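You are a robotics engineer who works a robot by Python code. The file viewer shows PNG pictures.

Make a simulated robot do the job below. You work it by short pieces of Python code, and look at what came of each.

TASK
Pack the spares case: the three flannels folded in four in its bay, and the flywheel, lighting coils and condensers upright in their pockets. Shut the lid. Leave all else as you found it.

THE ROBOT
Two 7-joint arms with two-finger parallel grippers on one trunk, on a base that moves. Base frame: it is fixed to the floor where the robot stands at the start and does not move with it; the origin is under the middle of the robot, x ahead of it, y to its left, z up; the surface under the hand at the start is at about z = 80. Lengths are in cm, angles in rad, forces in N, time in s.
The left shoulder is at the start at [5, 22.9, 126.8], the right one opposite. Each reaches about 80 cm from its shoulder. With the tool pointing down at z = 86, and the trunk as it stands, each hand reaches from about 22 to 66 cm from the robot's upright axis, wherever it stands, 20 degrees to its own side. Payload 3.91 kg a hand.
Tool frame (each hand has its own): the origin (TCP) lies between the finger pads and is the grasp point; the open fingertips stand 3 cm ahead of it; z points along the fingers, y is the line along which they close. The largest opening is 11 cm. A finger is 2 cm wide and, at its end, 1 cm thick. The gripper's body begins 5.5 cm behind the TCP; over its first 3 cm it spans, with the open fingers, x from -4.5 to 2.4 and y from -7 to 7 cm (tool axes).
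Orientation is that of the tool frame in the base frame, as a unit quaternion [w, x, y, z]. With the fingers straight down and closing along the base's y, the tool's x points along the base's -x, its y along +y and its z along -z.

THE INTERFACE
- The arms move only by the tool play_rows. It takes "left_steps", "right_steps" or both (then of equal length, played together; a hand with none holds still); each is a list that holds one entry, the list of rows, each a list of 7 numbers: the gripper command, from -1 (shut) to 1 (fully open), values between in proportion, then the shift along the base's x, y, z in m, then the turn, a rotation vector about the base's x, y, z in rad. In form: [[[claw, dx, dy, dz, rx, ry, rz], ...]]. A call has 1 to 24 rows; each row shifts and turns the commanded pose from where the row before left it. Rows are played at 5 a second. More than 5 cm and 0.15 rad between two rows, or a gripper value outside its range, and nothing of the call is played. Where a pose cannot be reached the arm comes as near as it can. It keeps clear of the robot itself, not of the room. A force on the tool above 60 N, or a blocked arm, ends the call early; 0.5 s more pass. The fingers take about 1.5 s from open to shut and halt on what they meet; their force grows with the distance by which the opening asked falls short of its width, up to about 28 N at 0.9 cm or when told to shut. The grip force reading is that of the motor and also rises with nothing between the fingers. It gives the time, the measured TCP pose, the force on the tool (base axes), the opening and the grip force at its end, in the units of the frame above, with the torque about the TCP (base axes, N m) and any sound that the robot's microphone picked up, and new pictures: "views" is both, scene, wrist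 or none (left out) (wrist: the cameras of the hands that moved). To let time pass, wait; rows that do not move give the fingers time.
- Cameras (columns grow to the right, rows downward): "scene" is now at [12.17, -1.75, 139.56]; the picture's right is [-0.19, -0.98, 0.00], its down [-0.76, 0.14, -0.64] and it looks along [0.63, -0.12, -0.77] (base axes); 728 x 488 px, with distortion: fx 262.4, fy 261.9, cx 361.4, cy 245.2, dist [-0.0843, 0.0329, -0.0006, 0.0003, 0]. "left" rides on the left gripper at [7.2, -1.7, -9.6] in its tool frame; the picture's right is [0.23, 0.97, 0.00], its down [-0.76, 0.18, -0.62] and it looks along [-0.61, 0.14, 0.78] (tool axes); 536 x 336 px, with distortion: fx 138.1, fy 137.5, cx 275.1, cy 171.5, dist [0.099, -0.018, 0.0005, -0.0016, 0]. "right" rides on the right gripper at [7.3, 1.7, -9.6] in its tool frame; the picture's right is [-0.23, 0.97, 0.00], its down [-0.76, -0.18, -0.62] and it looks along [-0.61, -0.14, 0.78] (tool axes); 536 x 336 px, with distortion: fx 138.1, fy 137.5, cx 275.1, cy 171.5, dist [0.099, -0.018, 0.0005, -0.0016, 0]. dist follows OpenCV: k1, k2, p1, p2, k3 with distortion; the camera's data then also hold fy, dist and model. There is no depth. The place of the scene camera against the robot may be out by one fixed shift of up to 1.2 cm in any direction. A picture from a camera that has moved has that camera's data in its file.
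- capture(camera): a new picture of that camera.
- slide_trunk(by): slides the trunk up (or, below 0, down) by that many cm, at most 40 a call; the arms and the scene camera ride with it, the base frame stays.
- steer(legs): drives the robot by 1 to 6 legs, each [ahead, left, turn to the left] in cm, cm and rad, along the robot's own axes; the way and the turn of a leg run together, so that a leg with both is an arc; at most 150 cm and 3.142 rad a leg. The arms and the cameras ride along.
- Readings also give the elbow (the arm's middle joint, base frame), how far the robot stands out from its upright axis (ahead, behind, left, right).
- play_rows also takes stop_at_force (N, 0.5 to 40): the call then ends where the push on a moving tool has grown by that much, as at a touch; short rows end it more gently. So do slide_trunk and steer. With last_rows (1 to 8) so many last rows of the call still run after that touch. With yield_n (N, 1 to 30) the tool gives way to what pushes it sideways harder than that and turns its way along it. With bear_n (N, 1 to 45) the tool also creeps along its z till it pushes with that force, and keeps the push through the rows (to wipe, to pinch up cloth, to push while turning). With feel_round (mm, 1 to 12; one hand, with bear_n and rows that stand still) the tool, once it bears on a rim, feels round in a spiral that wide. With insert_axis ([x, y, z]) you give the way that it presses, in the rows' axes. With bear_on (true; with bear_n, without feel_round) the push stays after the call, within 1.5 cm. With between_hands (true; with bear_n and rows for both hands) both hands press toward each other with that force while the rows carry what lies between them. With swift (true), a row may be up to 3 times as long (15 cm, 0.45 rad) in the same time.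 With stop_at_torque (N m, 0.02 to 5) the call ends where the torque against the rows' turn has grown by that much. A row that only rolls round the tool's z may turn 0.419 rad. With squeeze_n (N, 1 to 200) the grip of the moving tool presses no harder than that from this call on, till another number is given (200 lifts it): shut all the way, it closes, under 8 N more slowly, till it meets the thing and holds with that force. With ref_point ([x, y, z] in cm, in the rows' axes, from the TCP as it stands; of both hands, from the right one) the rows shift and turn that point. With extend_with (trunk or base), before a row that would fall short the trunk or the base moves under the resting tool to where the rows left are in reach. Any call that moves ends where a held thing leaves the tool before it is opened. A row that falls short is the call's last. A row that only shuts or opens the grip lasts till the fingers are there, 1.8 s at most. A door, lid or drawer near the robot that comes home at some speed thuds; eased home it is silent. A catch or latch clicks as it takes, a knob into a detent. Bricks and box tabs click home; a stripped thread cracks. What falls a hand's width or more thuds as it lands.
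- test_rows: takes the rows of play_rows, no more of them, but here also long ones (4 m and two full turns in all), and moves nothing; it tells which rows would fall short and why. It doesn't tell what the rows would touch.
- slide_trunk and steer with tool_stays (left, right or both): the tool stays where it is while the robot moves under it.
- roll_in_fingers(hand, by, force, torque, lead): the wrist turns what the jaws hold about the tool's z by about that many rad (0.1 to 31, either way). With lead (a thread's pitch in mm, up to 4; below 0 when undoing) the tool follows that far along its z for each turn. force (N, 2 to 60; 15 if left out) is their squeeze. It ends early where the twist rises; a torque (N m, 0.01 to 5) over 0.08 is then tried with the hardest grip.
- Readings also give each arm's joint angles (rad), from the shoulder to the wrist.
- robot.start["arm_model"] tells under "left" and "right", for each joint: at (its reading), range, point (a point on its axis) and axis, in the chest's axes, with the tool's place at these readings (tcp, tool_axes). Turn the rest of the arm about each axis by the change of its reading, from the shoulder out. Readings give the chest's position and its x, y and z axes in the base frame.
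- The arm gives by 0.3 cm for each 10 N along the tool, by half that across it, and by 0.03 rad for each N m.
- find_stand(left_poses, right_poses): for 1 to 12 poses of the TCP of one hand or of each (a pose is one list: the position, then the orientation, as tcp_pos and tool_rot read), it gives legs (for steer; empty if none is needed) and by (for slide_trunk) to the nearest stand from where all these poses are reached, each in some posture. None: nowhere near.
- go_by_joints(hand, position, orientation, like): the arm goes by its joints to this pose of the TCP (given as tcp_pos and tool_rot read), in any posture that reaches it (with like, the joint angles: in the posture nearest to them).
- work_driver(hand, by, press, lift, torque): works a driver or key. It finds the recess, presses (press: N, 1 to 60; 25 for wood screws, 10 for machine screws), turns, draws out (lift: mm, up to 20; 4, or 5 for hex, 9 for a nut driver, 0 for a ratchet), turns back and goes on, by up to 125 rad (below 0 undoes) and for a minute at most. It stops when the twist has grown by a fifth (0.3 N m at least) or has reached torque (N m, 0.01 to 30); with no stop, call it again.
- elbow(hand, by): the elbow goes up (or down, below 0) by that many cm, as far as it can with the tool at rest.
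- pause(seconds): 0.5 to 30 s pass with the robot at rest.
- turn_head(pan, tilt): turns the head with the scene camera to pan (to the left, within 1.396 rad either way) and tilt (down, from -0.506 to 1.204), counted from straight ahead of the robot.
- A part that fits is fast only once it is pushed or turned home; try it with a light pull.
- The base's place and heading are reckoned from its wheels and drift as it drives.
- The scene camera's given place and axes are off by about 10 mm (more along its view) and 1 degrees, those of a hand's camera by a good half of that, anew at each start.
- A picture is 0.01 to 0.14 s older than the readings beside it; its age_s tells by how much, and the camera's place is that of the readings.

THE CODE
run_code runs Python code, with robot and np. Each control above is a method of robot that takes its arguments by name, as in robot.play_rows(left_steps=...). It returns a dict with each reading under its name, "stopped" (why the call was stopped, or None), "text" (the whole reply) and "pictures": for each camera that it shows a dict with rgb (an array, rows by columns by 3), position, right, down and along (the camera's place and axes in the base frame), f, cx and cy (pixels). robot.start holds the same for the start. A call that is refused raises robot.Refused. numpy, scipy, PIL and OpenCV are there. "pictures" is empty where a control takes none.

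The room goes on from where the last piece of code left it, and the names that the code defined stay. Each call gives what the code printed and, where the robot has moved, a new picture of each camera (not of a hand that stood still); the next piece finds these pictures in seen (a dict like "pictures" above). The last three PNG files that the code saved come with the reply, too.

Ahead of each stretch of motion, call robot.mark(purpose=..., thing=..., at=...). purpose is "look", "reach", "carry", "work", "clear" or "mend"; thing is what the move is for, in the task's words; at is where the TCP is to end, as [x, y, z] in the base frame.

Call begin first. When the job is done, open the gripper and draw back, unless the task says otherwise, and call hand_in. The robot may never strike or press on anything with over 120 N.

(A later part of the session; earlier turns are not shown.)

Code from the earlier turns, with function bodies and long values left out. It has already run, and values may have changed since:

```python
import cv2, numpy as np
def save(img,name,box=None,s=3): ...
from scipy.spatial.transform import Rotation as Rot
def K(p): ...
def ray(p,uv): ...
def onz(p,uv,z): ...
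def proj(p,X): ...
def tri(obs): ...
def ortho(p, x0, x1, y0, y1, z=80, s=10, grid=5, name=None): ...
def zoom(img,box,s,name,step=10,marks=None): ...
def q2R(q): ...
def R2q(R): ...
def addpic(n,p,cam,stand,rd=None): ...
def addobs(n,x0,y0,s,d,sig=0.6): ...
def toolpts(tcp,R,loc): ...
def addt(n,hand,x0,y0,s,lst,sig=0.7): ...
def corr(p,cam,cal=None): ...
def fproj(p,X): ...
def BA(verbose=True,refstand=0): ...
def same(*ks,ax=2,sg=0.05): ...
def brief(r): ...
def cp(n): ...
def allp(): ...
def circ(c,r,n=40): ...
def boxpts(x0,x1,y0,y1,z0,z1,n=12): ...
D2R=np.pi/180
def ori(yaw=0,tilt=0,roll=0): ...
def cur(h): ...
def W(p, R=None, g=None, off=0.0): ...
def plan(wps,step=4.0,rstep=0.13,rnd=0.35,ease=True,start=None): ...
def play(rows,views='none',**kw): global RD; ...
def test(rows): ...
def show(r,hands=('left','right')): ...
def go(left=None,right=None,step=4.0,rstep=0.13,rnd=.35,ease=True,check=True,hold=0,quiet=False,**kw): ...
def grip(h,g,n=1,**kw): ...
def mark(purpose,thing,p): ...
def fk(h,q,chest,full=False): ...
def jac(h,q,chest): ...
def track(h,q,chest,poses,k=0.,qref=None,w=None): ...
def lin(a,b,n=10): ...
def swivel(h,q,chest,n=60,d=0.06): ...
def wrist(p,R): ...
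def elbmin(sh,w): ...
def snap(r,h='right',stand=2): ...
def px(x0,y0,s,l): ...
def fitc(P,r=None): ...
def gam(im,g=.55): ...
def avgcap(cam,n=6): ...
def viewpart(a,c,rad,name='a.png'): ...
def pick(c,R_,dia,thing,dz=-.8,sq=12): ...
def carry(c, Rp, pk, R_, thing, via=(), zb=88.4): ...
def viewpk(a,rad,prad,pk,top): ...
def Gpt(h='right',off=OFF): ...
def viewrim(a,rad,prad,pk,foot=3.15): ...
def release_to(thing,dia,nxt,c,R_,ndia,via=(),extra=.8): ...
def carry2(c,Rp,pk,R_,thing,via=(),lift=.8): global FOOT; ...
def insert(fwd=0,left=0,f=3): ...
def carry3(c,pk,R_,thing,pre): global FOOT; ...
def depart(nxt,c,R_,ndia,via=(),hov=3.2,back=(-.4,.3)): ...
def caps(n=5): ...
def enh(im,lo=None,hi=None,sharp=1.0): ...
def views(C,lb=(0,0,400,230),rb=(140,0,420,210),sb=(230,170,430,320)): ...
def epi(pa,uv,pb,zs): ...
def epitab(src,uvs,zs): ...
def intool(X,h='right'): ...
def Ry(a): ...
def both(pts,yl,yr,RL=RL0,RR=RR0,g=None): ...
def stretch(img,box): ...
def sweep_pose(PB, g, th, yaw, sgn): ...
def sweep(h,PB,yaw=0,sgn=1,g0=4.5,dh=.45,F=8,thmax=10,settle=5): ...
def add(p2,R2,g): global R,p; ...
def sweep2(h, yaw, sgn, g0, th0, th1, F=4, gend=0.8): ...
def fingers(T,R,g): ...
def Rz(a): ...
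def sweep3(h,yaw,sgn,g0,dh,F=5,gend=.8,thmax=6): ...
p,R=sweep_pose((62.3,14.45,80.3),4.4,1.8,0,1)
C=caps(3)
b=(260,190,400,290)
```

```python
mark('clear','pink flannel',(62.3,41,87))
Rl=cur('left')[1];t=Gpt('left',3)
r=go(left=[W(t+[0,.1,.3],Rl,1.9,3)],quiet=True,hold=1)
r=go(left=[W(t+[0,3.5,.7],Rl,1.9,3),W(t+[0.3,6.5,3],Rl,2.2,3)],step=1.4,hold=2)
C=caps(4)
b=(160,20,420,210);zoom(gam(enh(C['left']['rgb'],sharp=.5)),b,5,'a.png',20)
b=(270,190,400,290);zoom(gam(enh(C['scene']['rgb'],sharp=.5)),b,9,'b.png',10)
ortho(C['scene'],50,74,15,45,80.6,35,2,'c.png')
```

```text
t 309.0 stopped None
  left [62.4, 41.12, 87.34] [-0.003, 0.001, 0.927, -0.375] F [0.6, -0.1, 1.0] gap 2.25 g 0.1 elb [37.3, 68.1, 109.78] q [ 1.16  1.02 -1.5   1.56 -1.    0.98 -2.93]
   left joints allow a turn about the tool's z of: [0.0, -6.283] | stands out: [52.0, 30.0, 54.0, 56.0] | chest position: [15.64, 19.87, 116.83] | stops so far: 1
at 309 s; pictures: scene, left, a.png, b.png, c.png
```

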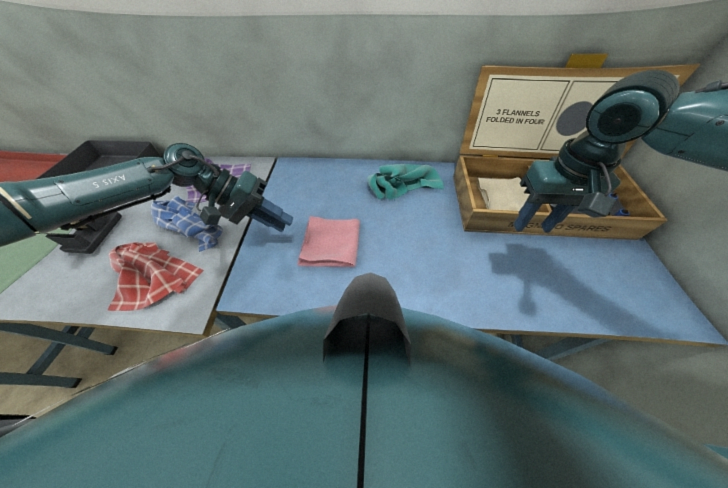

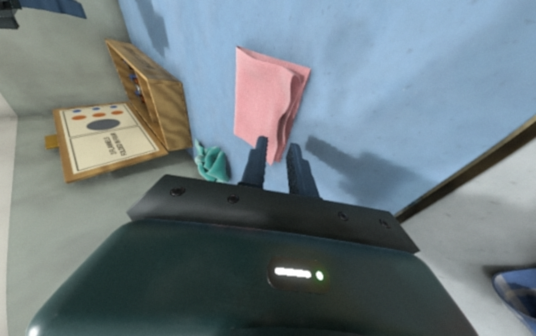

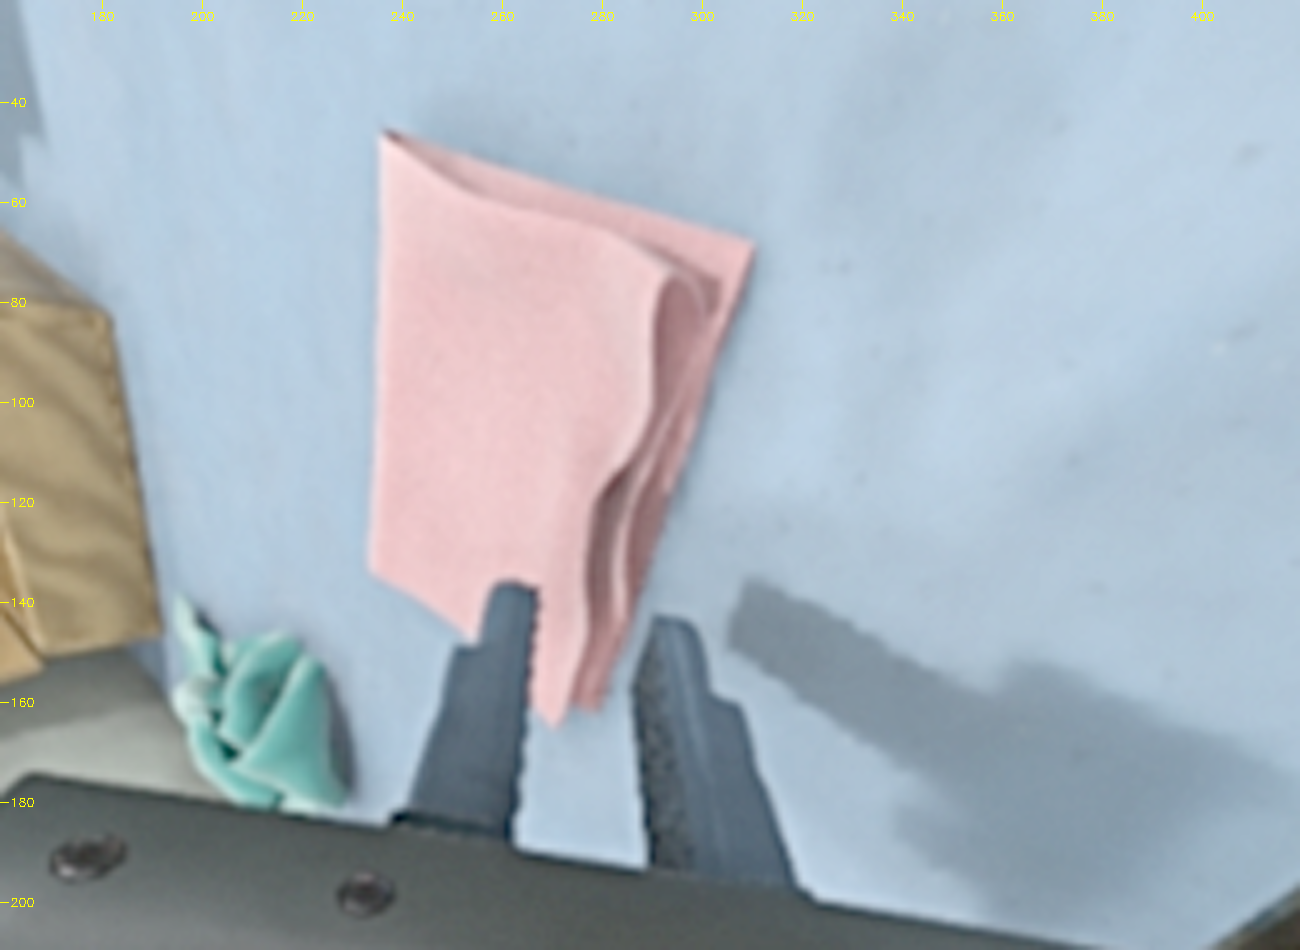

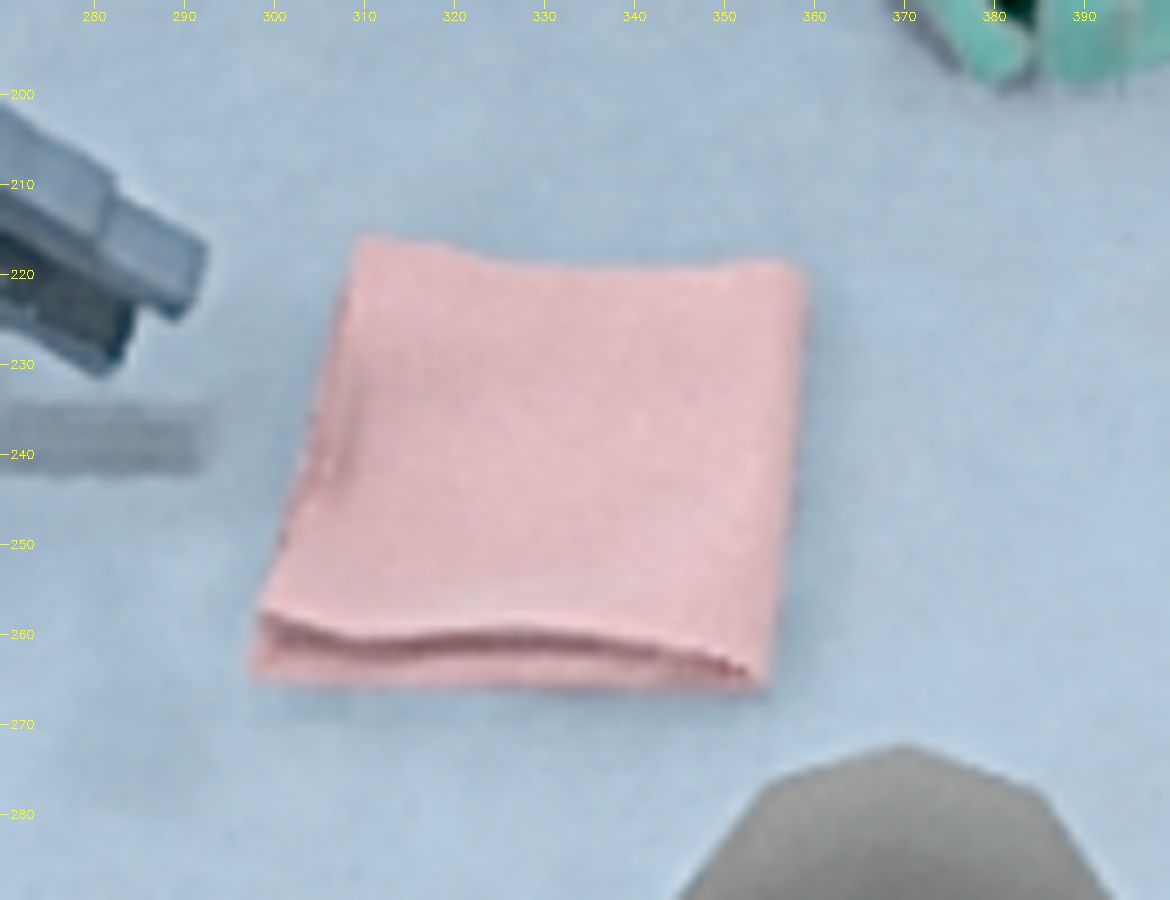

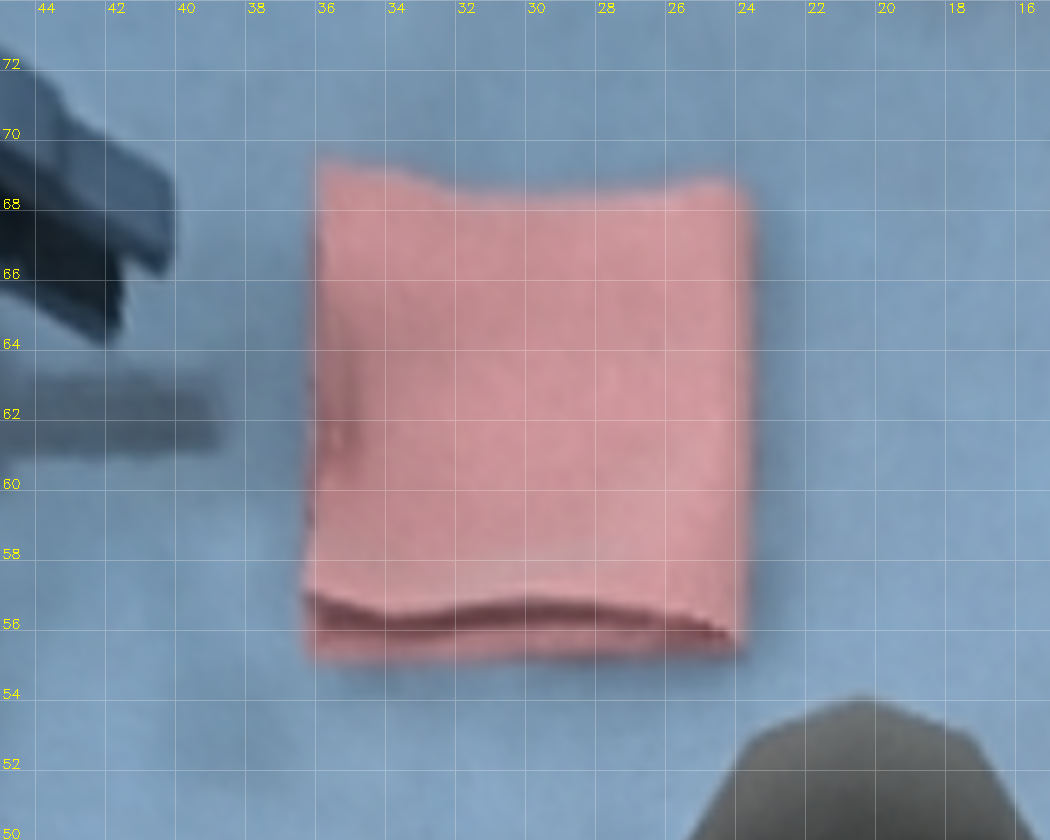

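```python
mark('reach','pink flannel',(62,24.8,83.7))
PB=np.array([62.0,27.0,80.85]);p,R=sweep_pose(PB,4.2,4.2,0,1)
Rw=ori(95,-60)
r=go(left=[W((62,40.5,90),ori(0,0,-52)*Rot.from_euler('z',-50*D2R),2.6,3),W((62,41,93),Rw,3,3),W((62,41,93),Rw,3,3)],
     right=[W((60.5,11,91.5),ori(0,0,2),4.2),W(p+[0,-.6,3.5],R,4.2),W(p,R,4.2)],step=[3.6,3.2,1.5],quiet=True)
C=caps(3)
b=(190,30,420,200);zoom(gam(enh(C['right']['rgb'],sharp=.5)),b,5,'a.png',20)
show(r)
```

```text
t 312.7 stopped None
  left [61.77, 43.55, 94.5] [0.337, 0.638, -0.586, 0.369] F [0.7, -0.1, 1.2] gap 2.86 g 0.1 elb [33.7, 70.71, 112.7] q [ 1.27  1.18 -1.58  1.61 -0.58  0.97 -1.57]
  right [61.92, 24.64, 83.65] [-0.001, 0.0, 0.999, 0.036] F [0.3, -0.4, -0.2] gap 4.12 g 0.1 elb [50.0, -3.99, 106.79] q [ 1.24  0.09 -1.57  1.3   1.29 -1.38  1.22]
   left joints allow a turn about the tool's z of: [1.571, -4.887] | right joints allow a turn about the tool's z of: [2.443, -4.189] | stands out: [51.0, 30.0, 57.0, 30.0] | chest position: [15.65, 19.87, 116.81] | stops so far: 1
at 313 s; pictures: scene, right, left, a.png
```

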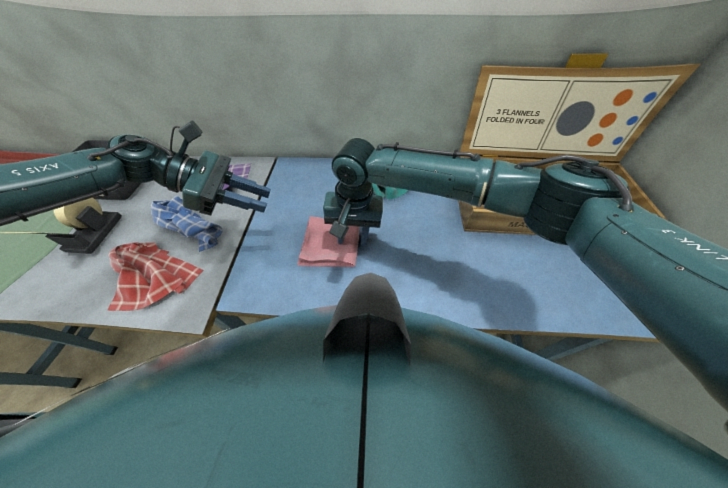

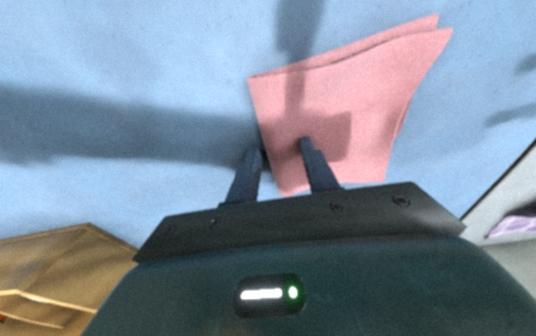

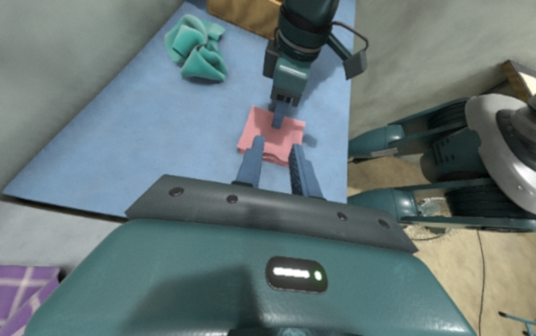

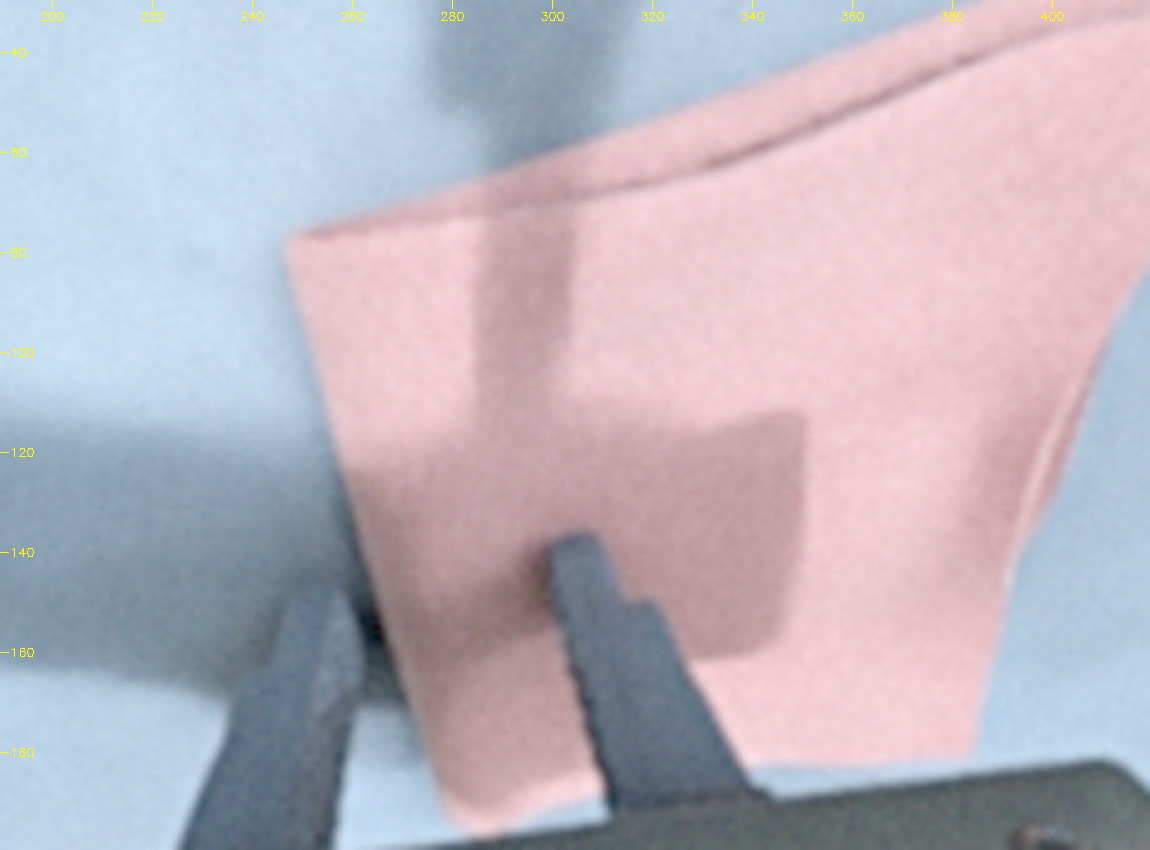

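```python
mark('reach','pink flannel',(62,26.4,83.5))
r=sweep2('right',0,1,4.2,4.2,7)
C=caps(3)
b=(200,30,460,210);zoom(gam(enh(C['right']['rgb'],sharp=.5)),b,5,'a.png',20)
b=(285,200,375,280);zoom(gam(enh(C['scene']['rgb'],sharp=.5)),b,12,'b.png',10)
```

```text
touch [61.95, 24.67, 83.37] [-0.2, -0.8, 4.3]
t 315.8 stopped None
  right [61.88, 26.31, 83.43] [0.003, -0.002, 0.998, 0.064] F [0.8, -0.6, 3.9] gap 0.92 g 28.1 elb [49.8, -3.39, 106.19] q [ 1.22  0.08 -1.56  1.28  1.28 -1.34  1.21]
   right joints allow a turn about the tool's z of: [2.269, -4.189] | stands out: [51.0, 30.0, 57.0, 30.0] | chest position: [15.62, 19.87, 116.81] | stops so far: 1
at 316 s; pictures: scene, right, a.png, b.png
```

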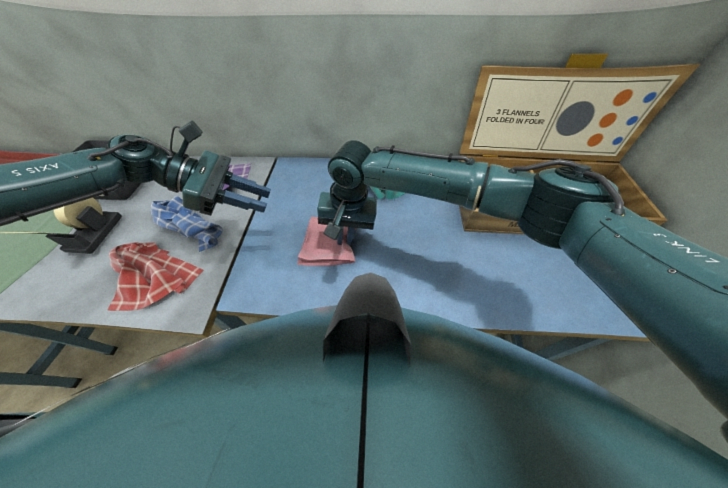

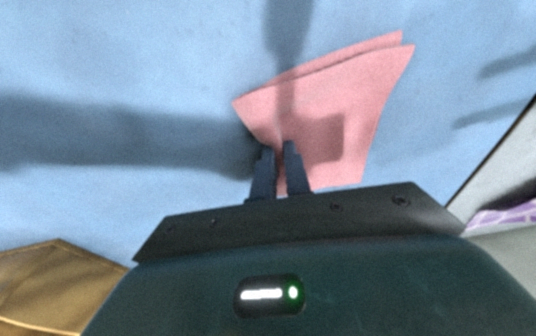

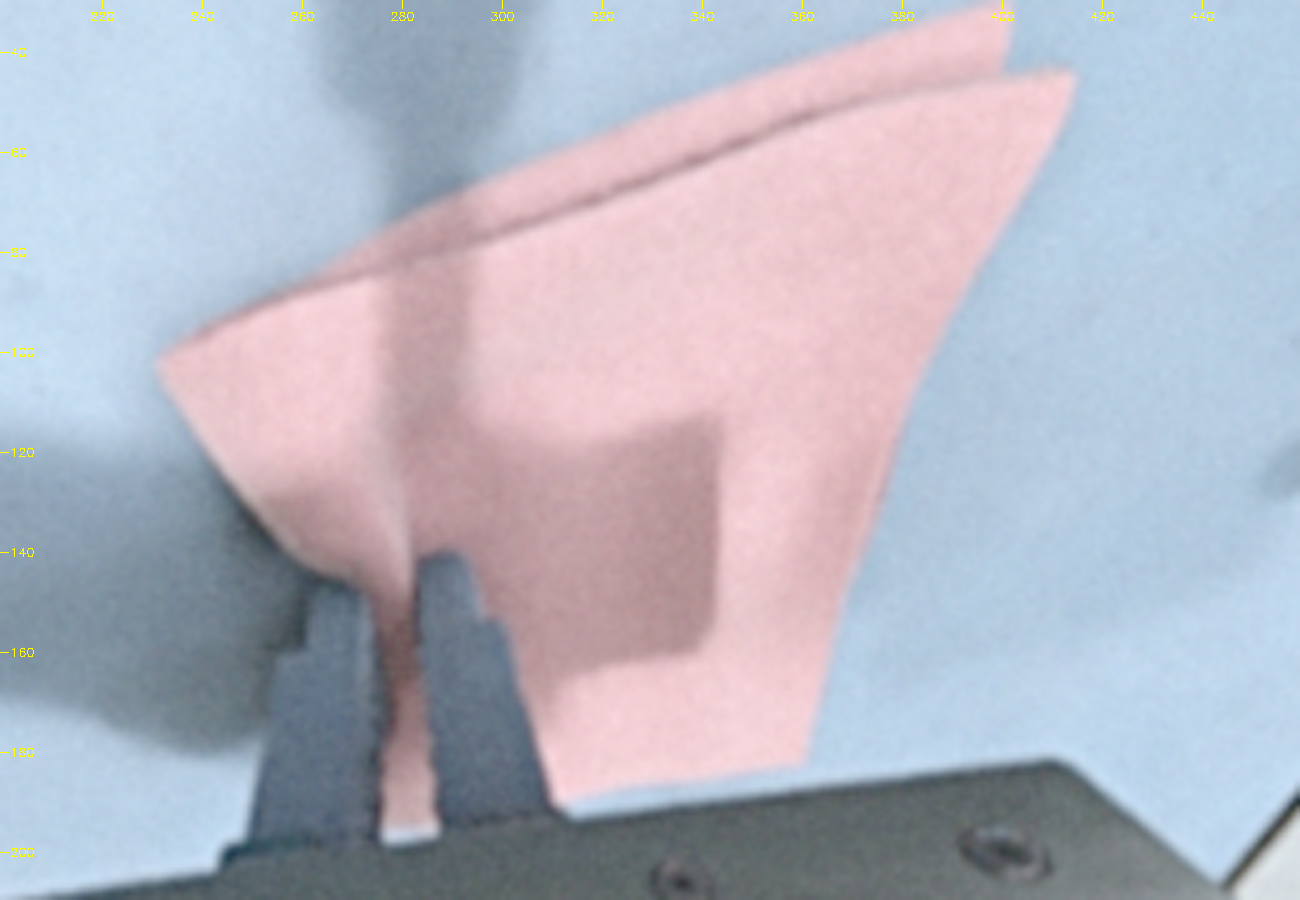

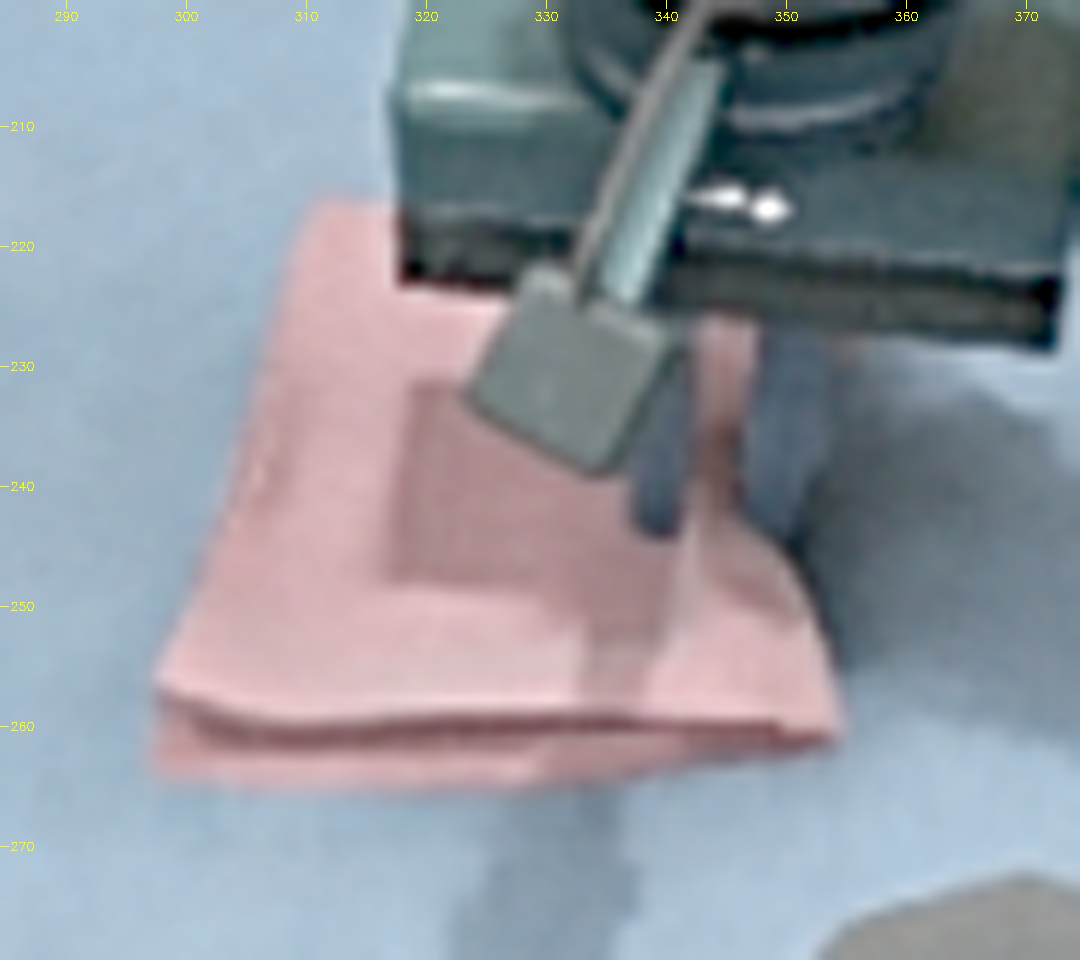

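```python
mark('carry','pink flannel',(75,4,102))
r=go(right=[W((62,27.5,85),ori(0,0,3),None,3),W((64,25,92.5),ori(0,0,0),None,3),W((75,4,99.2),ori(-1,4,0),None,3)],step=[1.5,2.2,2.8],hold=2)
C=caps(4);Cg1=C
b=(200,30,400,210);zoom(gam(enh(C['right']['rgb'],sharp=.5)),b,6,'a.png',20)
b=(390,110,560,250);zoom(gam(enh(C['scene']['rgb'],sharp=.5)),b,8,'b.png',10)
b=(140,0,300,110);zoom(gam(enh(C['left']['rgb'],sharp=.5)),b,8,'c.png',10)
```

```text
t 319.7 stopped None
  right [74.88, 3.93, 102.02] [0.031, 0.008, 0.999, -0.001] F [-0.2, -0.4, -0.3] gap 0.71 g 24.3 elb [49.81, -13.71, 116.68] q [ 1.56  0.41 -1.39  1.13  1.44 -1.68  0.71]
   right joints allow a turn about the tool's z of: [2.269, -3.665] | stands out: [64.0, 30.0, 57.0, 40.0] | chest position: [15.64, 19.87, 116.8] | stops so far: 1
at 320 s; pictures: scene, right, a.png, b.png, c.png
```

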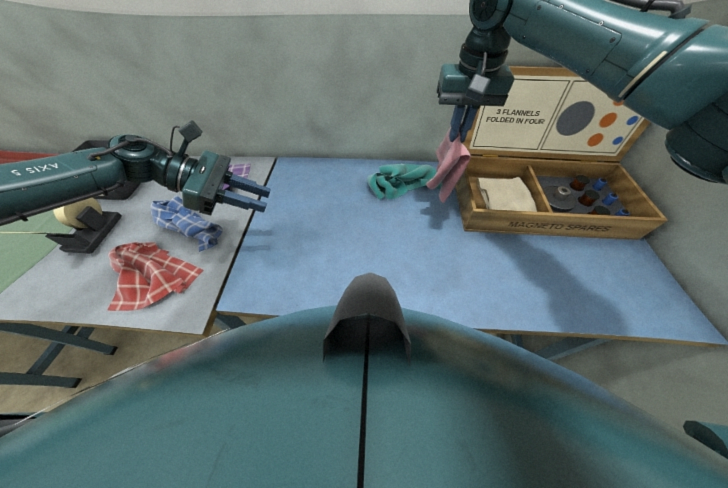

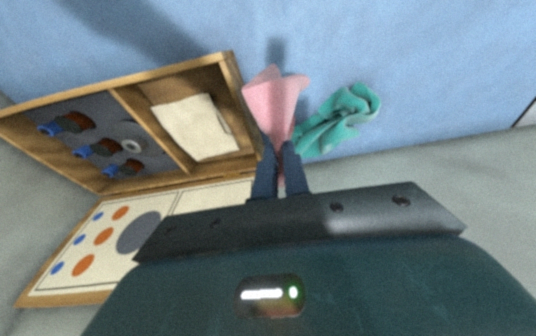

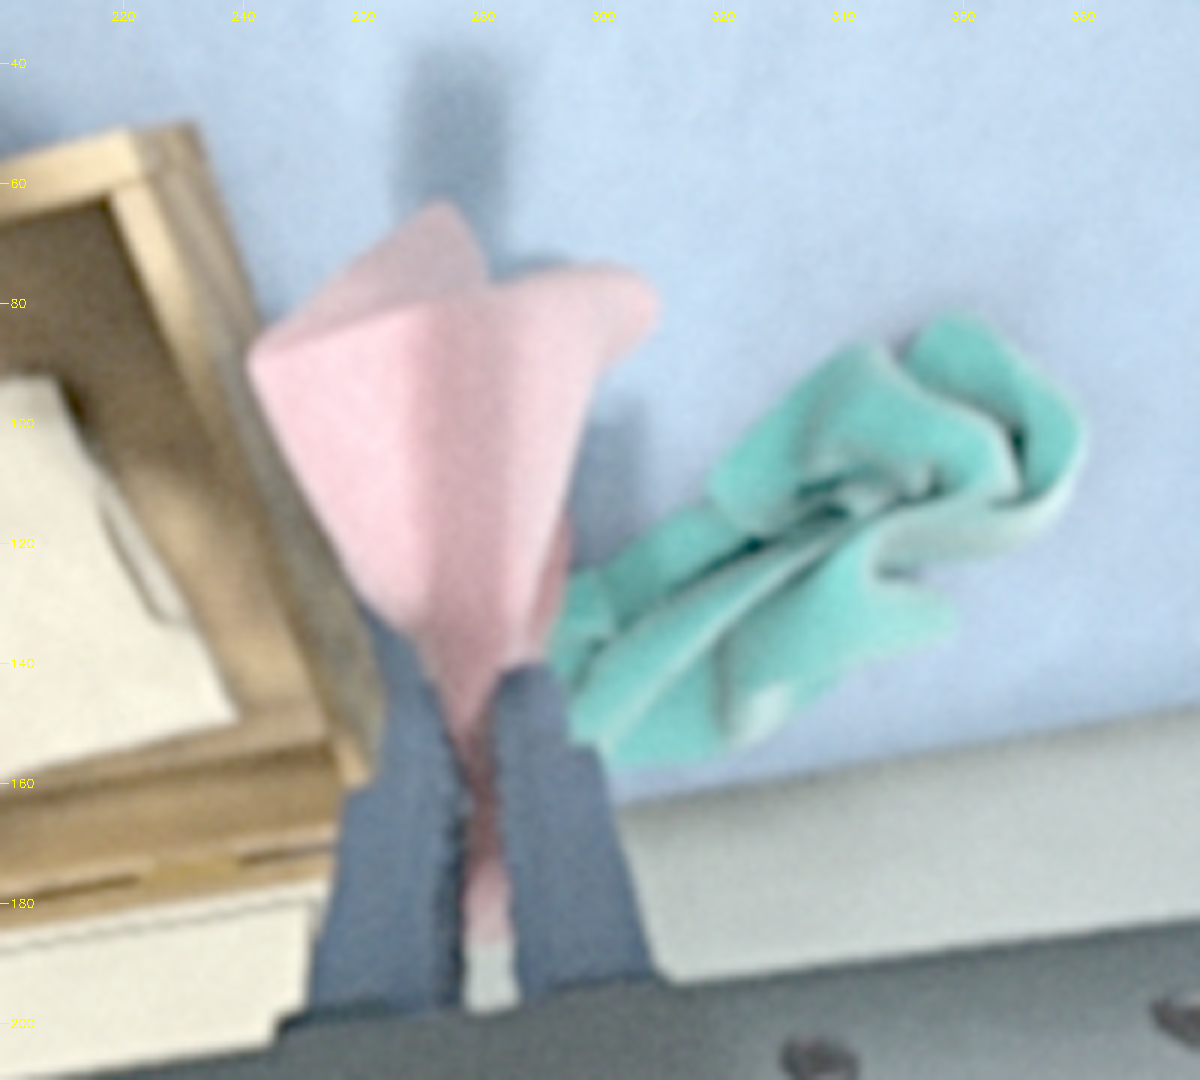

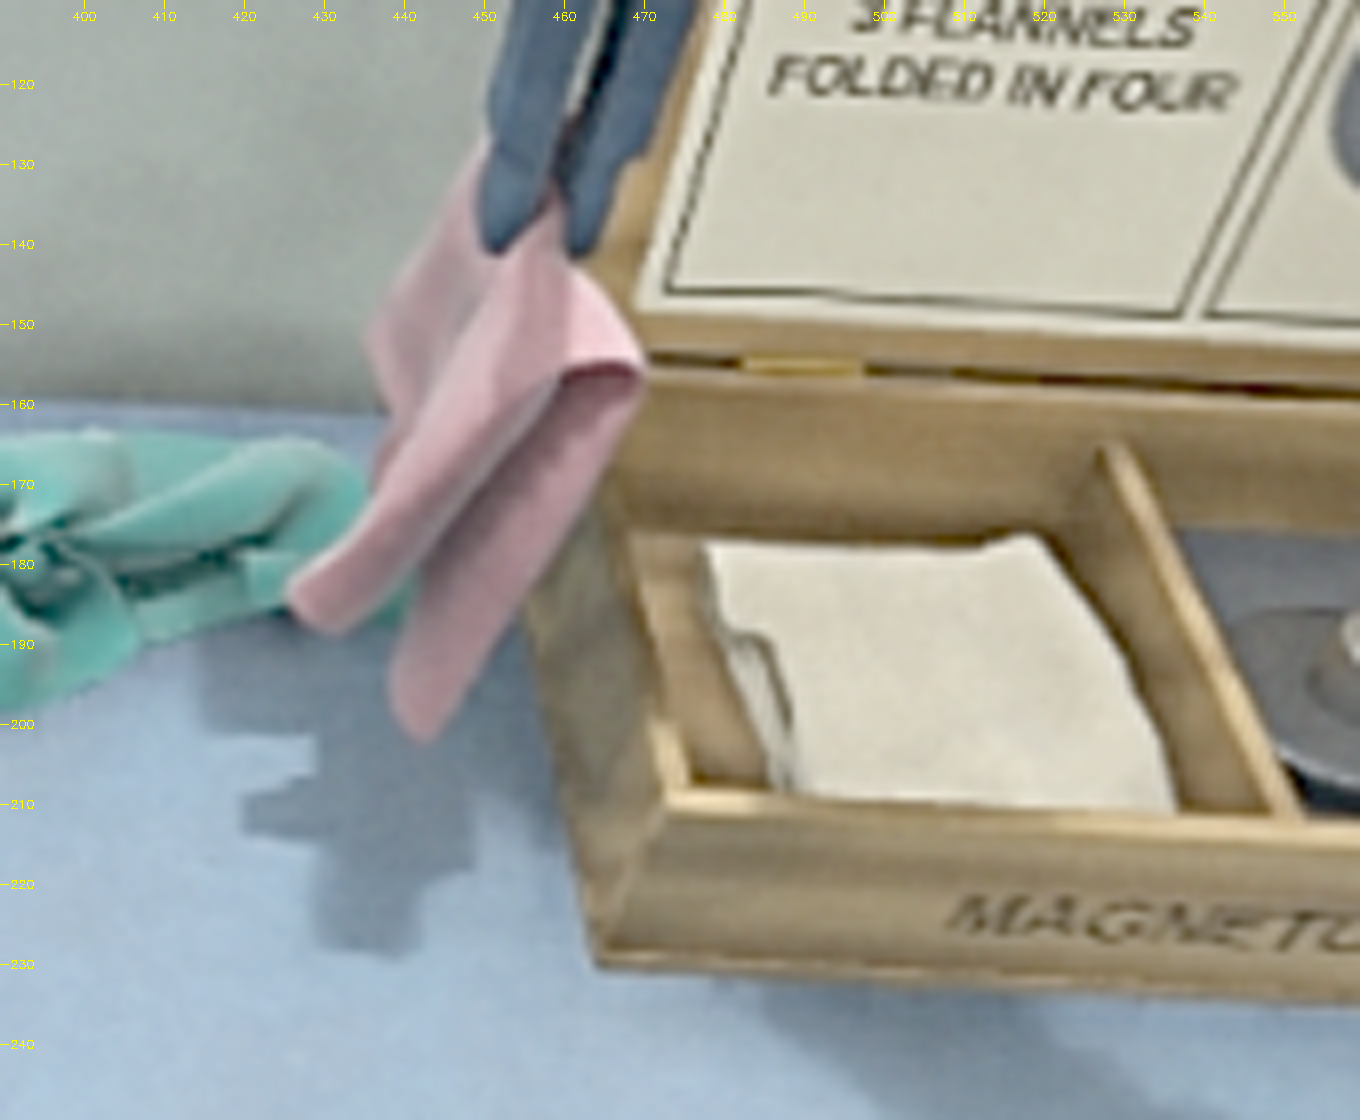

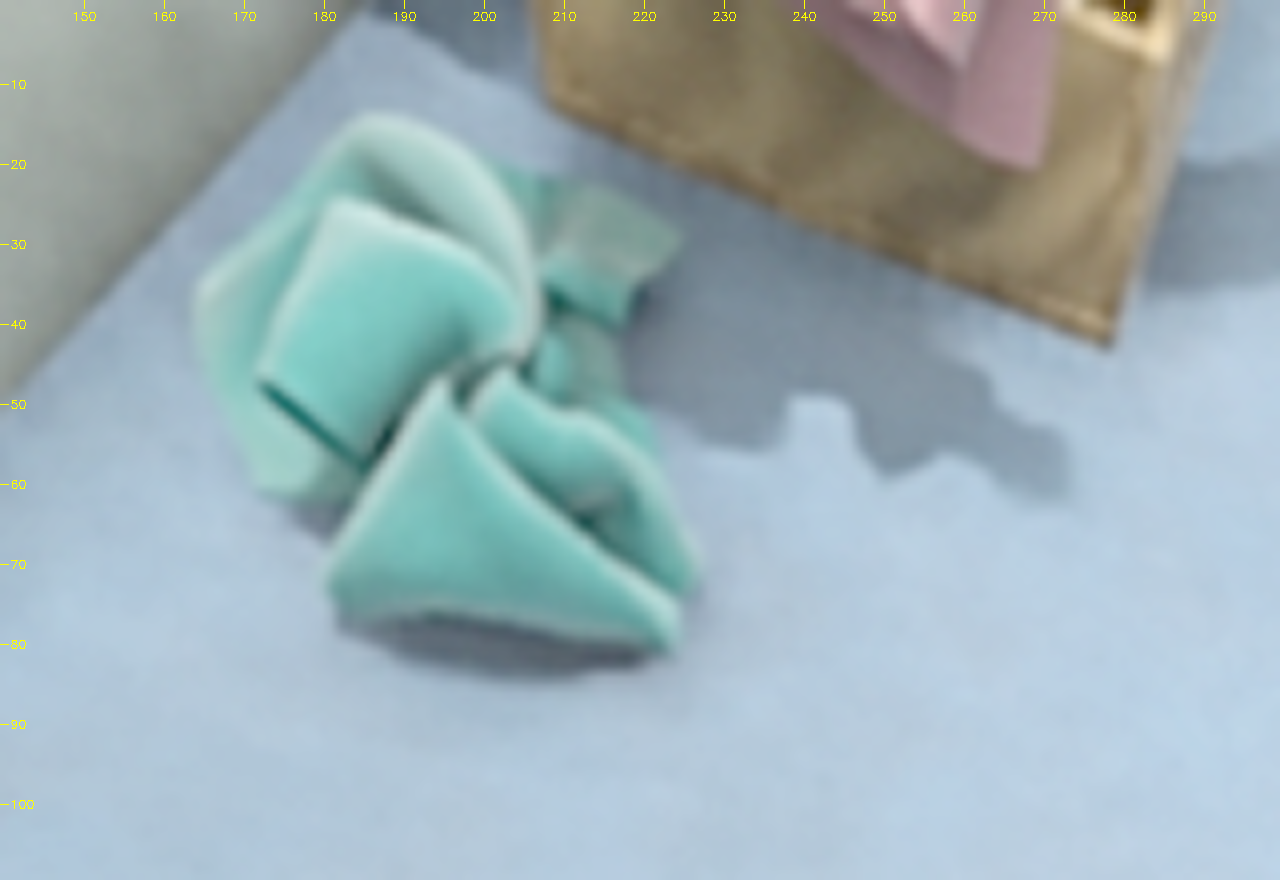

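```python
print(tri([(C['scene'],(442.5,202)),(C['right'],(273,63))]))
mark('carry','pink flannel',(76,-15.8,86.5))
r=go(right=[W((76.3,-5.2,99),ori(-1,4,0),None,3),W((76.3,-6.4,93.8),ori(-1,4,0),None,3),W((76.3,-8.6,91.3),ori(-1,4,5),None,3),W((76.3,-14.7,83.9),ori(-1,5,26),None,3)],step=[2.2,1.7,1.4,1.4],hold=1)
C=caps(4)
b=(190,30,420,210);zoom(gam(enh(C['right']['rgb'],sharp=.5)),b,6,'a.png',20)
b=(440,130,580,240);zoom(gam(enh(C['scene']['rgb'],sharp=.5)),b,8,'b.png',10)
```

```text
(array([69.396,  4.624, 86.459]), [0.05075797569028901, 0.05075797569030066])
t 324.6 stopped None
  right [76.0, -16.0, 86.54] [0.047, 0.003, 0.974, 0.222] F [-0.1, -1.2, -0.8] gap 0.69 g 23.2 elb [44.79, -20.6, 108.3] q [ 1.2   0.66 -1.17  0.64  1.73 -1.38 -0.13]
   right joints allow a turn about the tool's z of: [3.142, -2.793] | stands out: [64.0, 30.0, 57.0, 49.0] | chest position: [15.63, 19.88, 116.85] | stops so far: 1
at 325 s; pictures: scene, right, a.png, b.png
```

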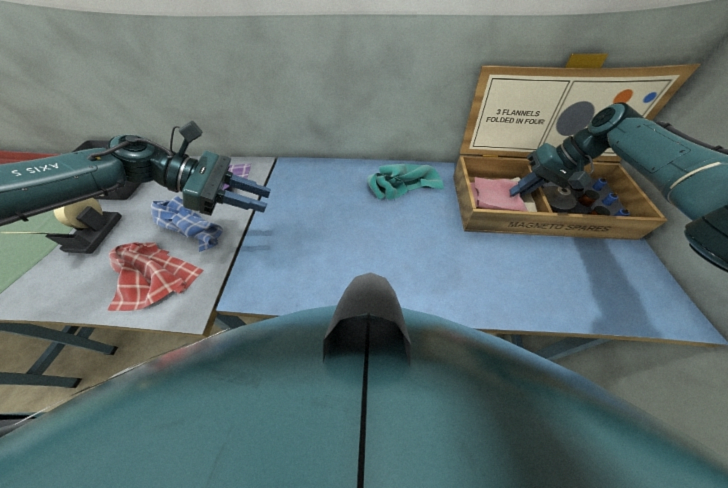

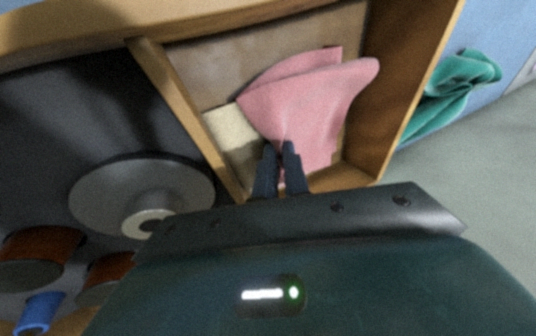

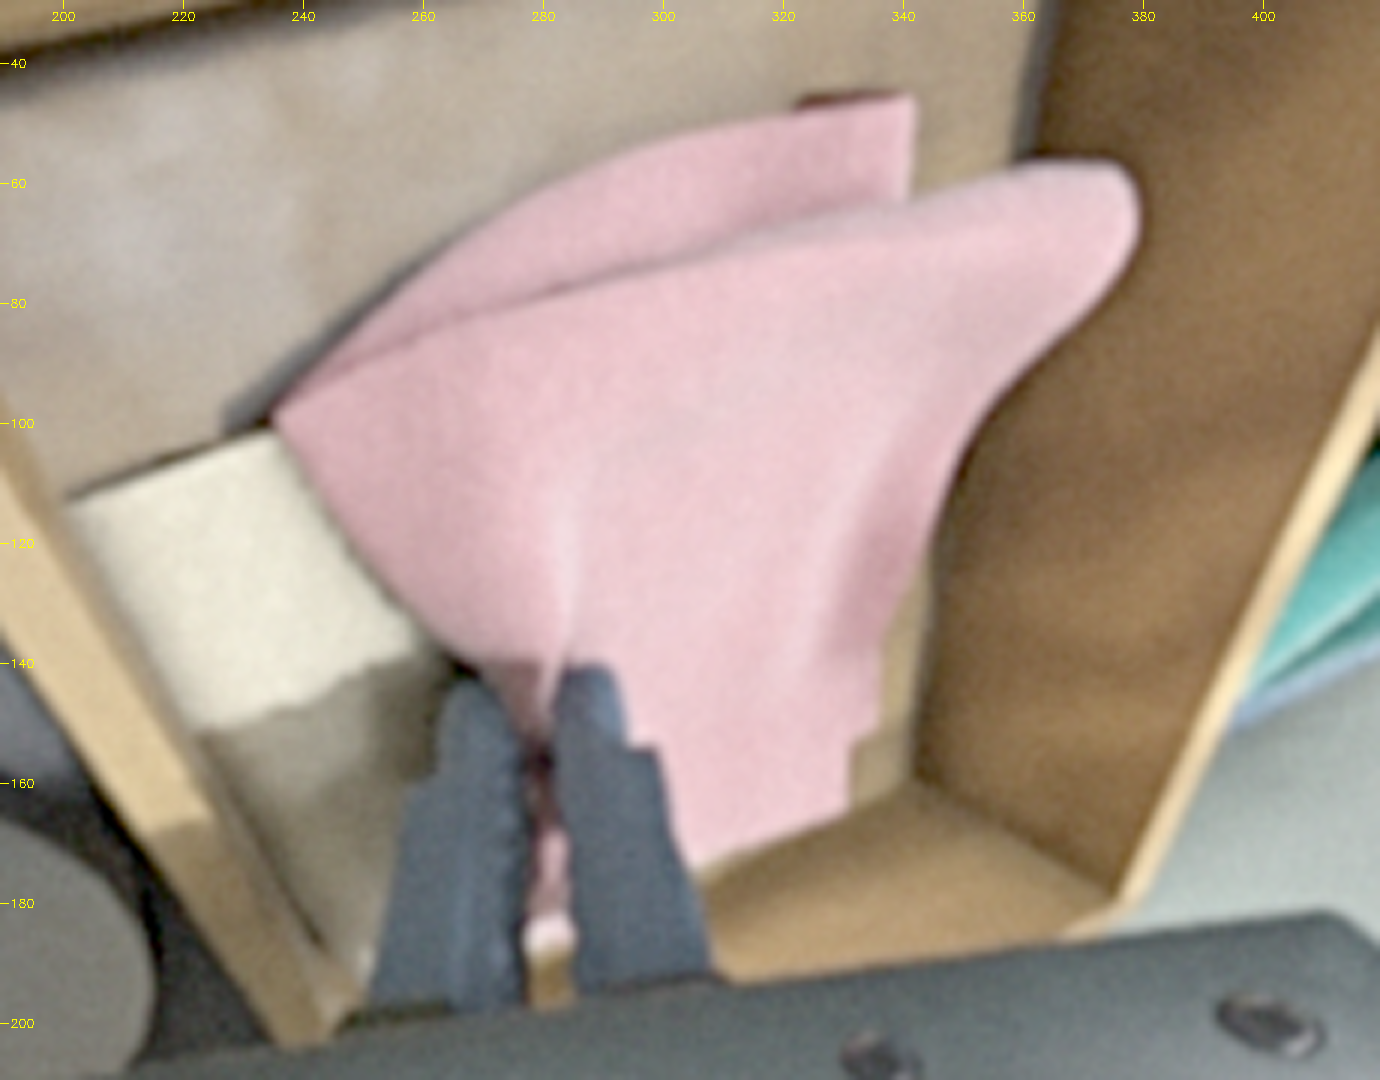

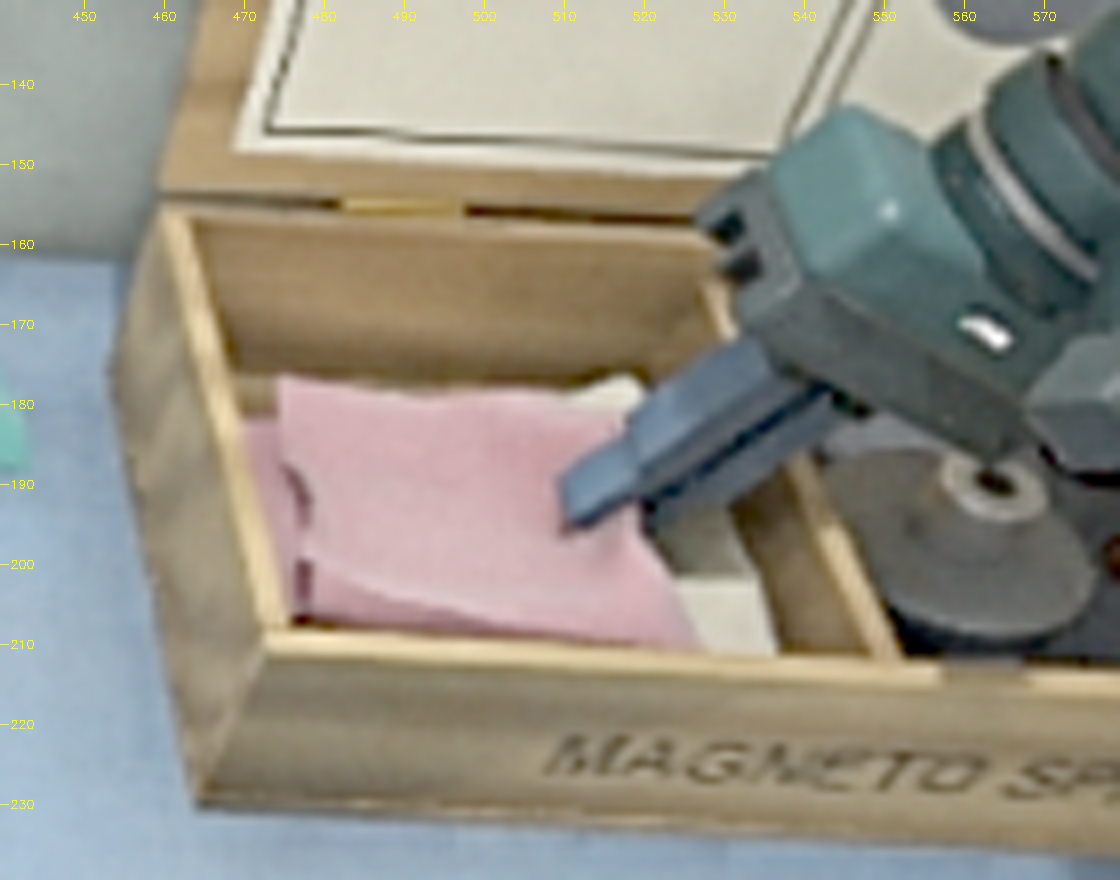

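```python
print(tri([(C['scene'],(478.5,201)),(C['right'],(378,62))]),onz(C['right'],(342,46),81.3),onz(C['right'],(236,98),82.3),onz(C['scene'],(474.5,176.5),82.5))
mark('carry','pink flannel',(76,-17.1,86.3))
Rr=cur('right')[1];t=Gpt('right',3)+[0,-1.1,-.2];ax=Rr.apply([0,0,1])
r=go(right=[W(t,Rr,None,3)],step=.6,quiet=True)
mark('clear','pink flannel',(76,-15,93.5))
r=go(right=[W(t,Rr,1.9,3)],quiet=True,hold=1)
r=go(right=[W(t-3*ax,Rr,1.9,3),W((76,-14,91),ori(-1,6,12),2.6,3)],step=[1.2,2],hold=1)
C=caps(4)
b=(190,30,420,210);zoom(gam(enh(C['right']['rgb'],sharp=.5)),b,6,'a.png',20)
b=(440,130,580,240);zoom(gam(enh(C['scene']['rgb'],sharp=.5)),b,8,'b.png',10)
ortho(C['right'],66,88,-23,0,82.5,35,2,'c.png')
```

```text
(array([71.949, -4.638, 84.654]), [0.047415211576542944, 0.04741521157655806]) [70.504 -5.448 81.3  ] [ 71.014 -16.706  82.3  ] [83.464 -6.716 82.5  ]
t 328.9 stopped None
  right [75.69, -14.58, 93.91] [0.055, 0.0, 0.993, 0.104] F [0.0, -0.8, -0.4] gap 2.58 g 0.1 elb [43.89, -23.01, 112.31] q [ 1.35  0.76 -1.3   1.    1.56 -1.44  0.21]
   right joints allow a turn about the tool's z of: [2.793, -3.142] | stands out: [64.0, 30.0, 57.0, 50.0] | chest position: [15.64, 19.89, 116.89] | stops so far: 1
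at 329 s; pictures: scene, right, a.png, b.png, c.png
```

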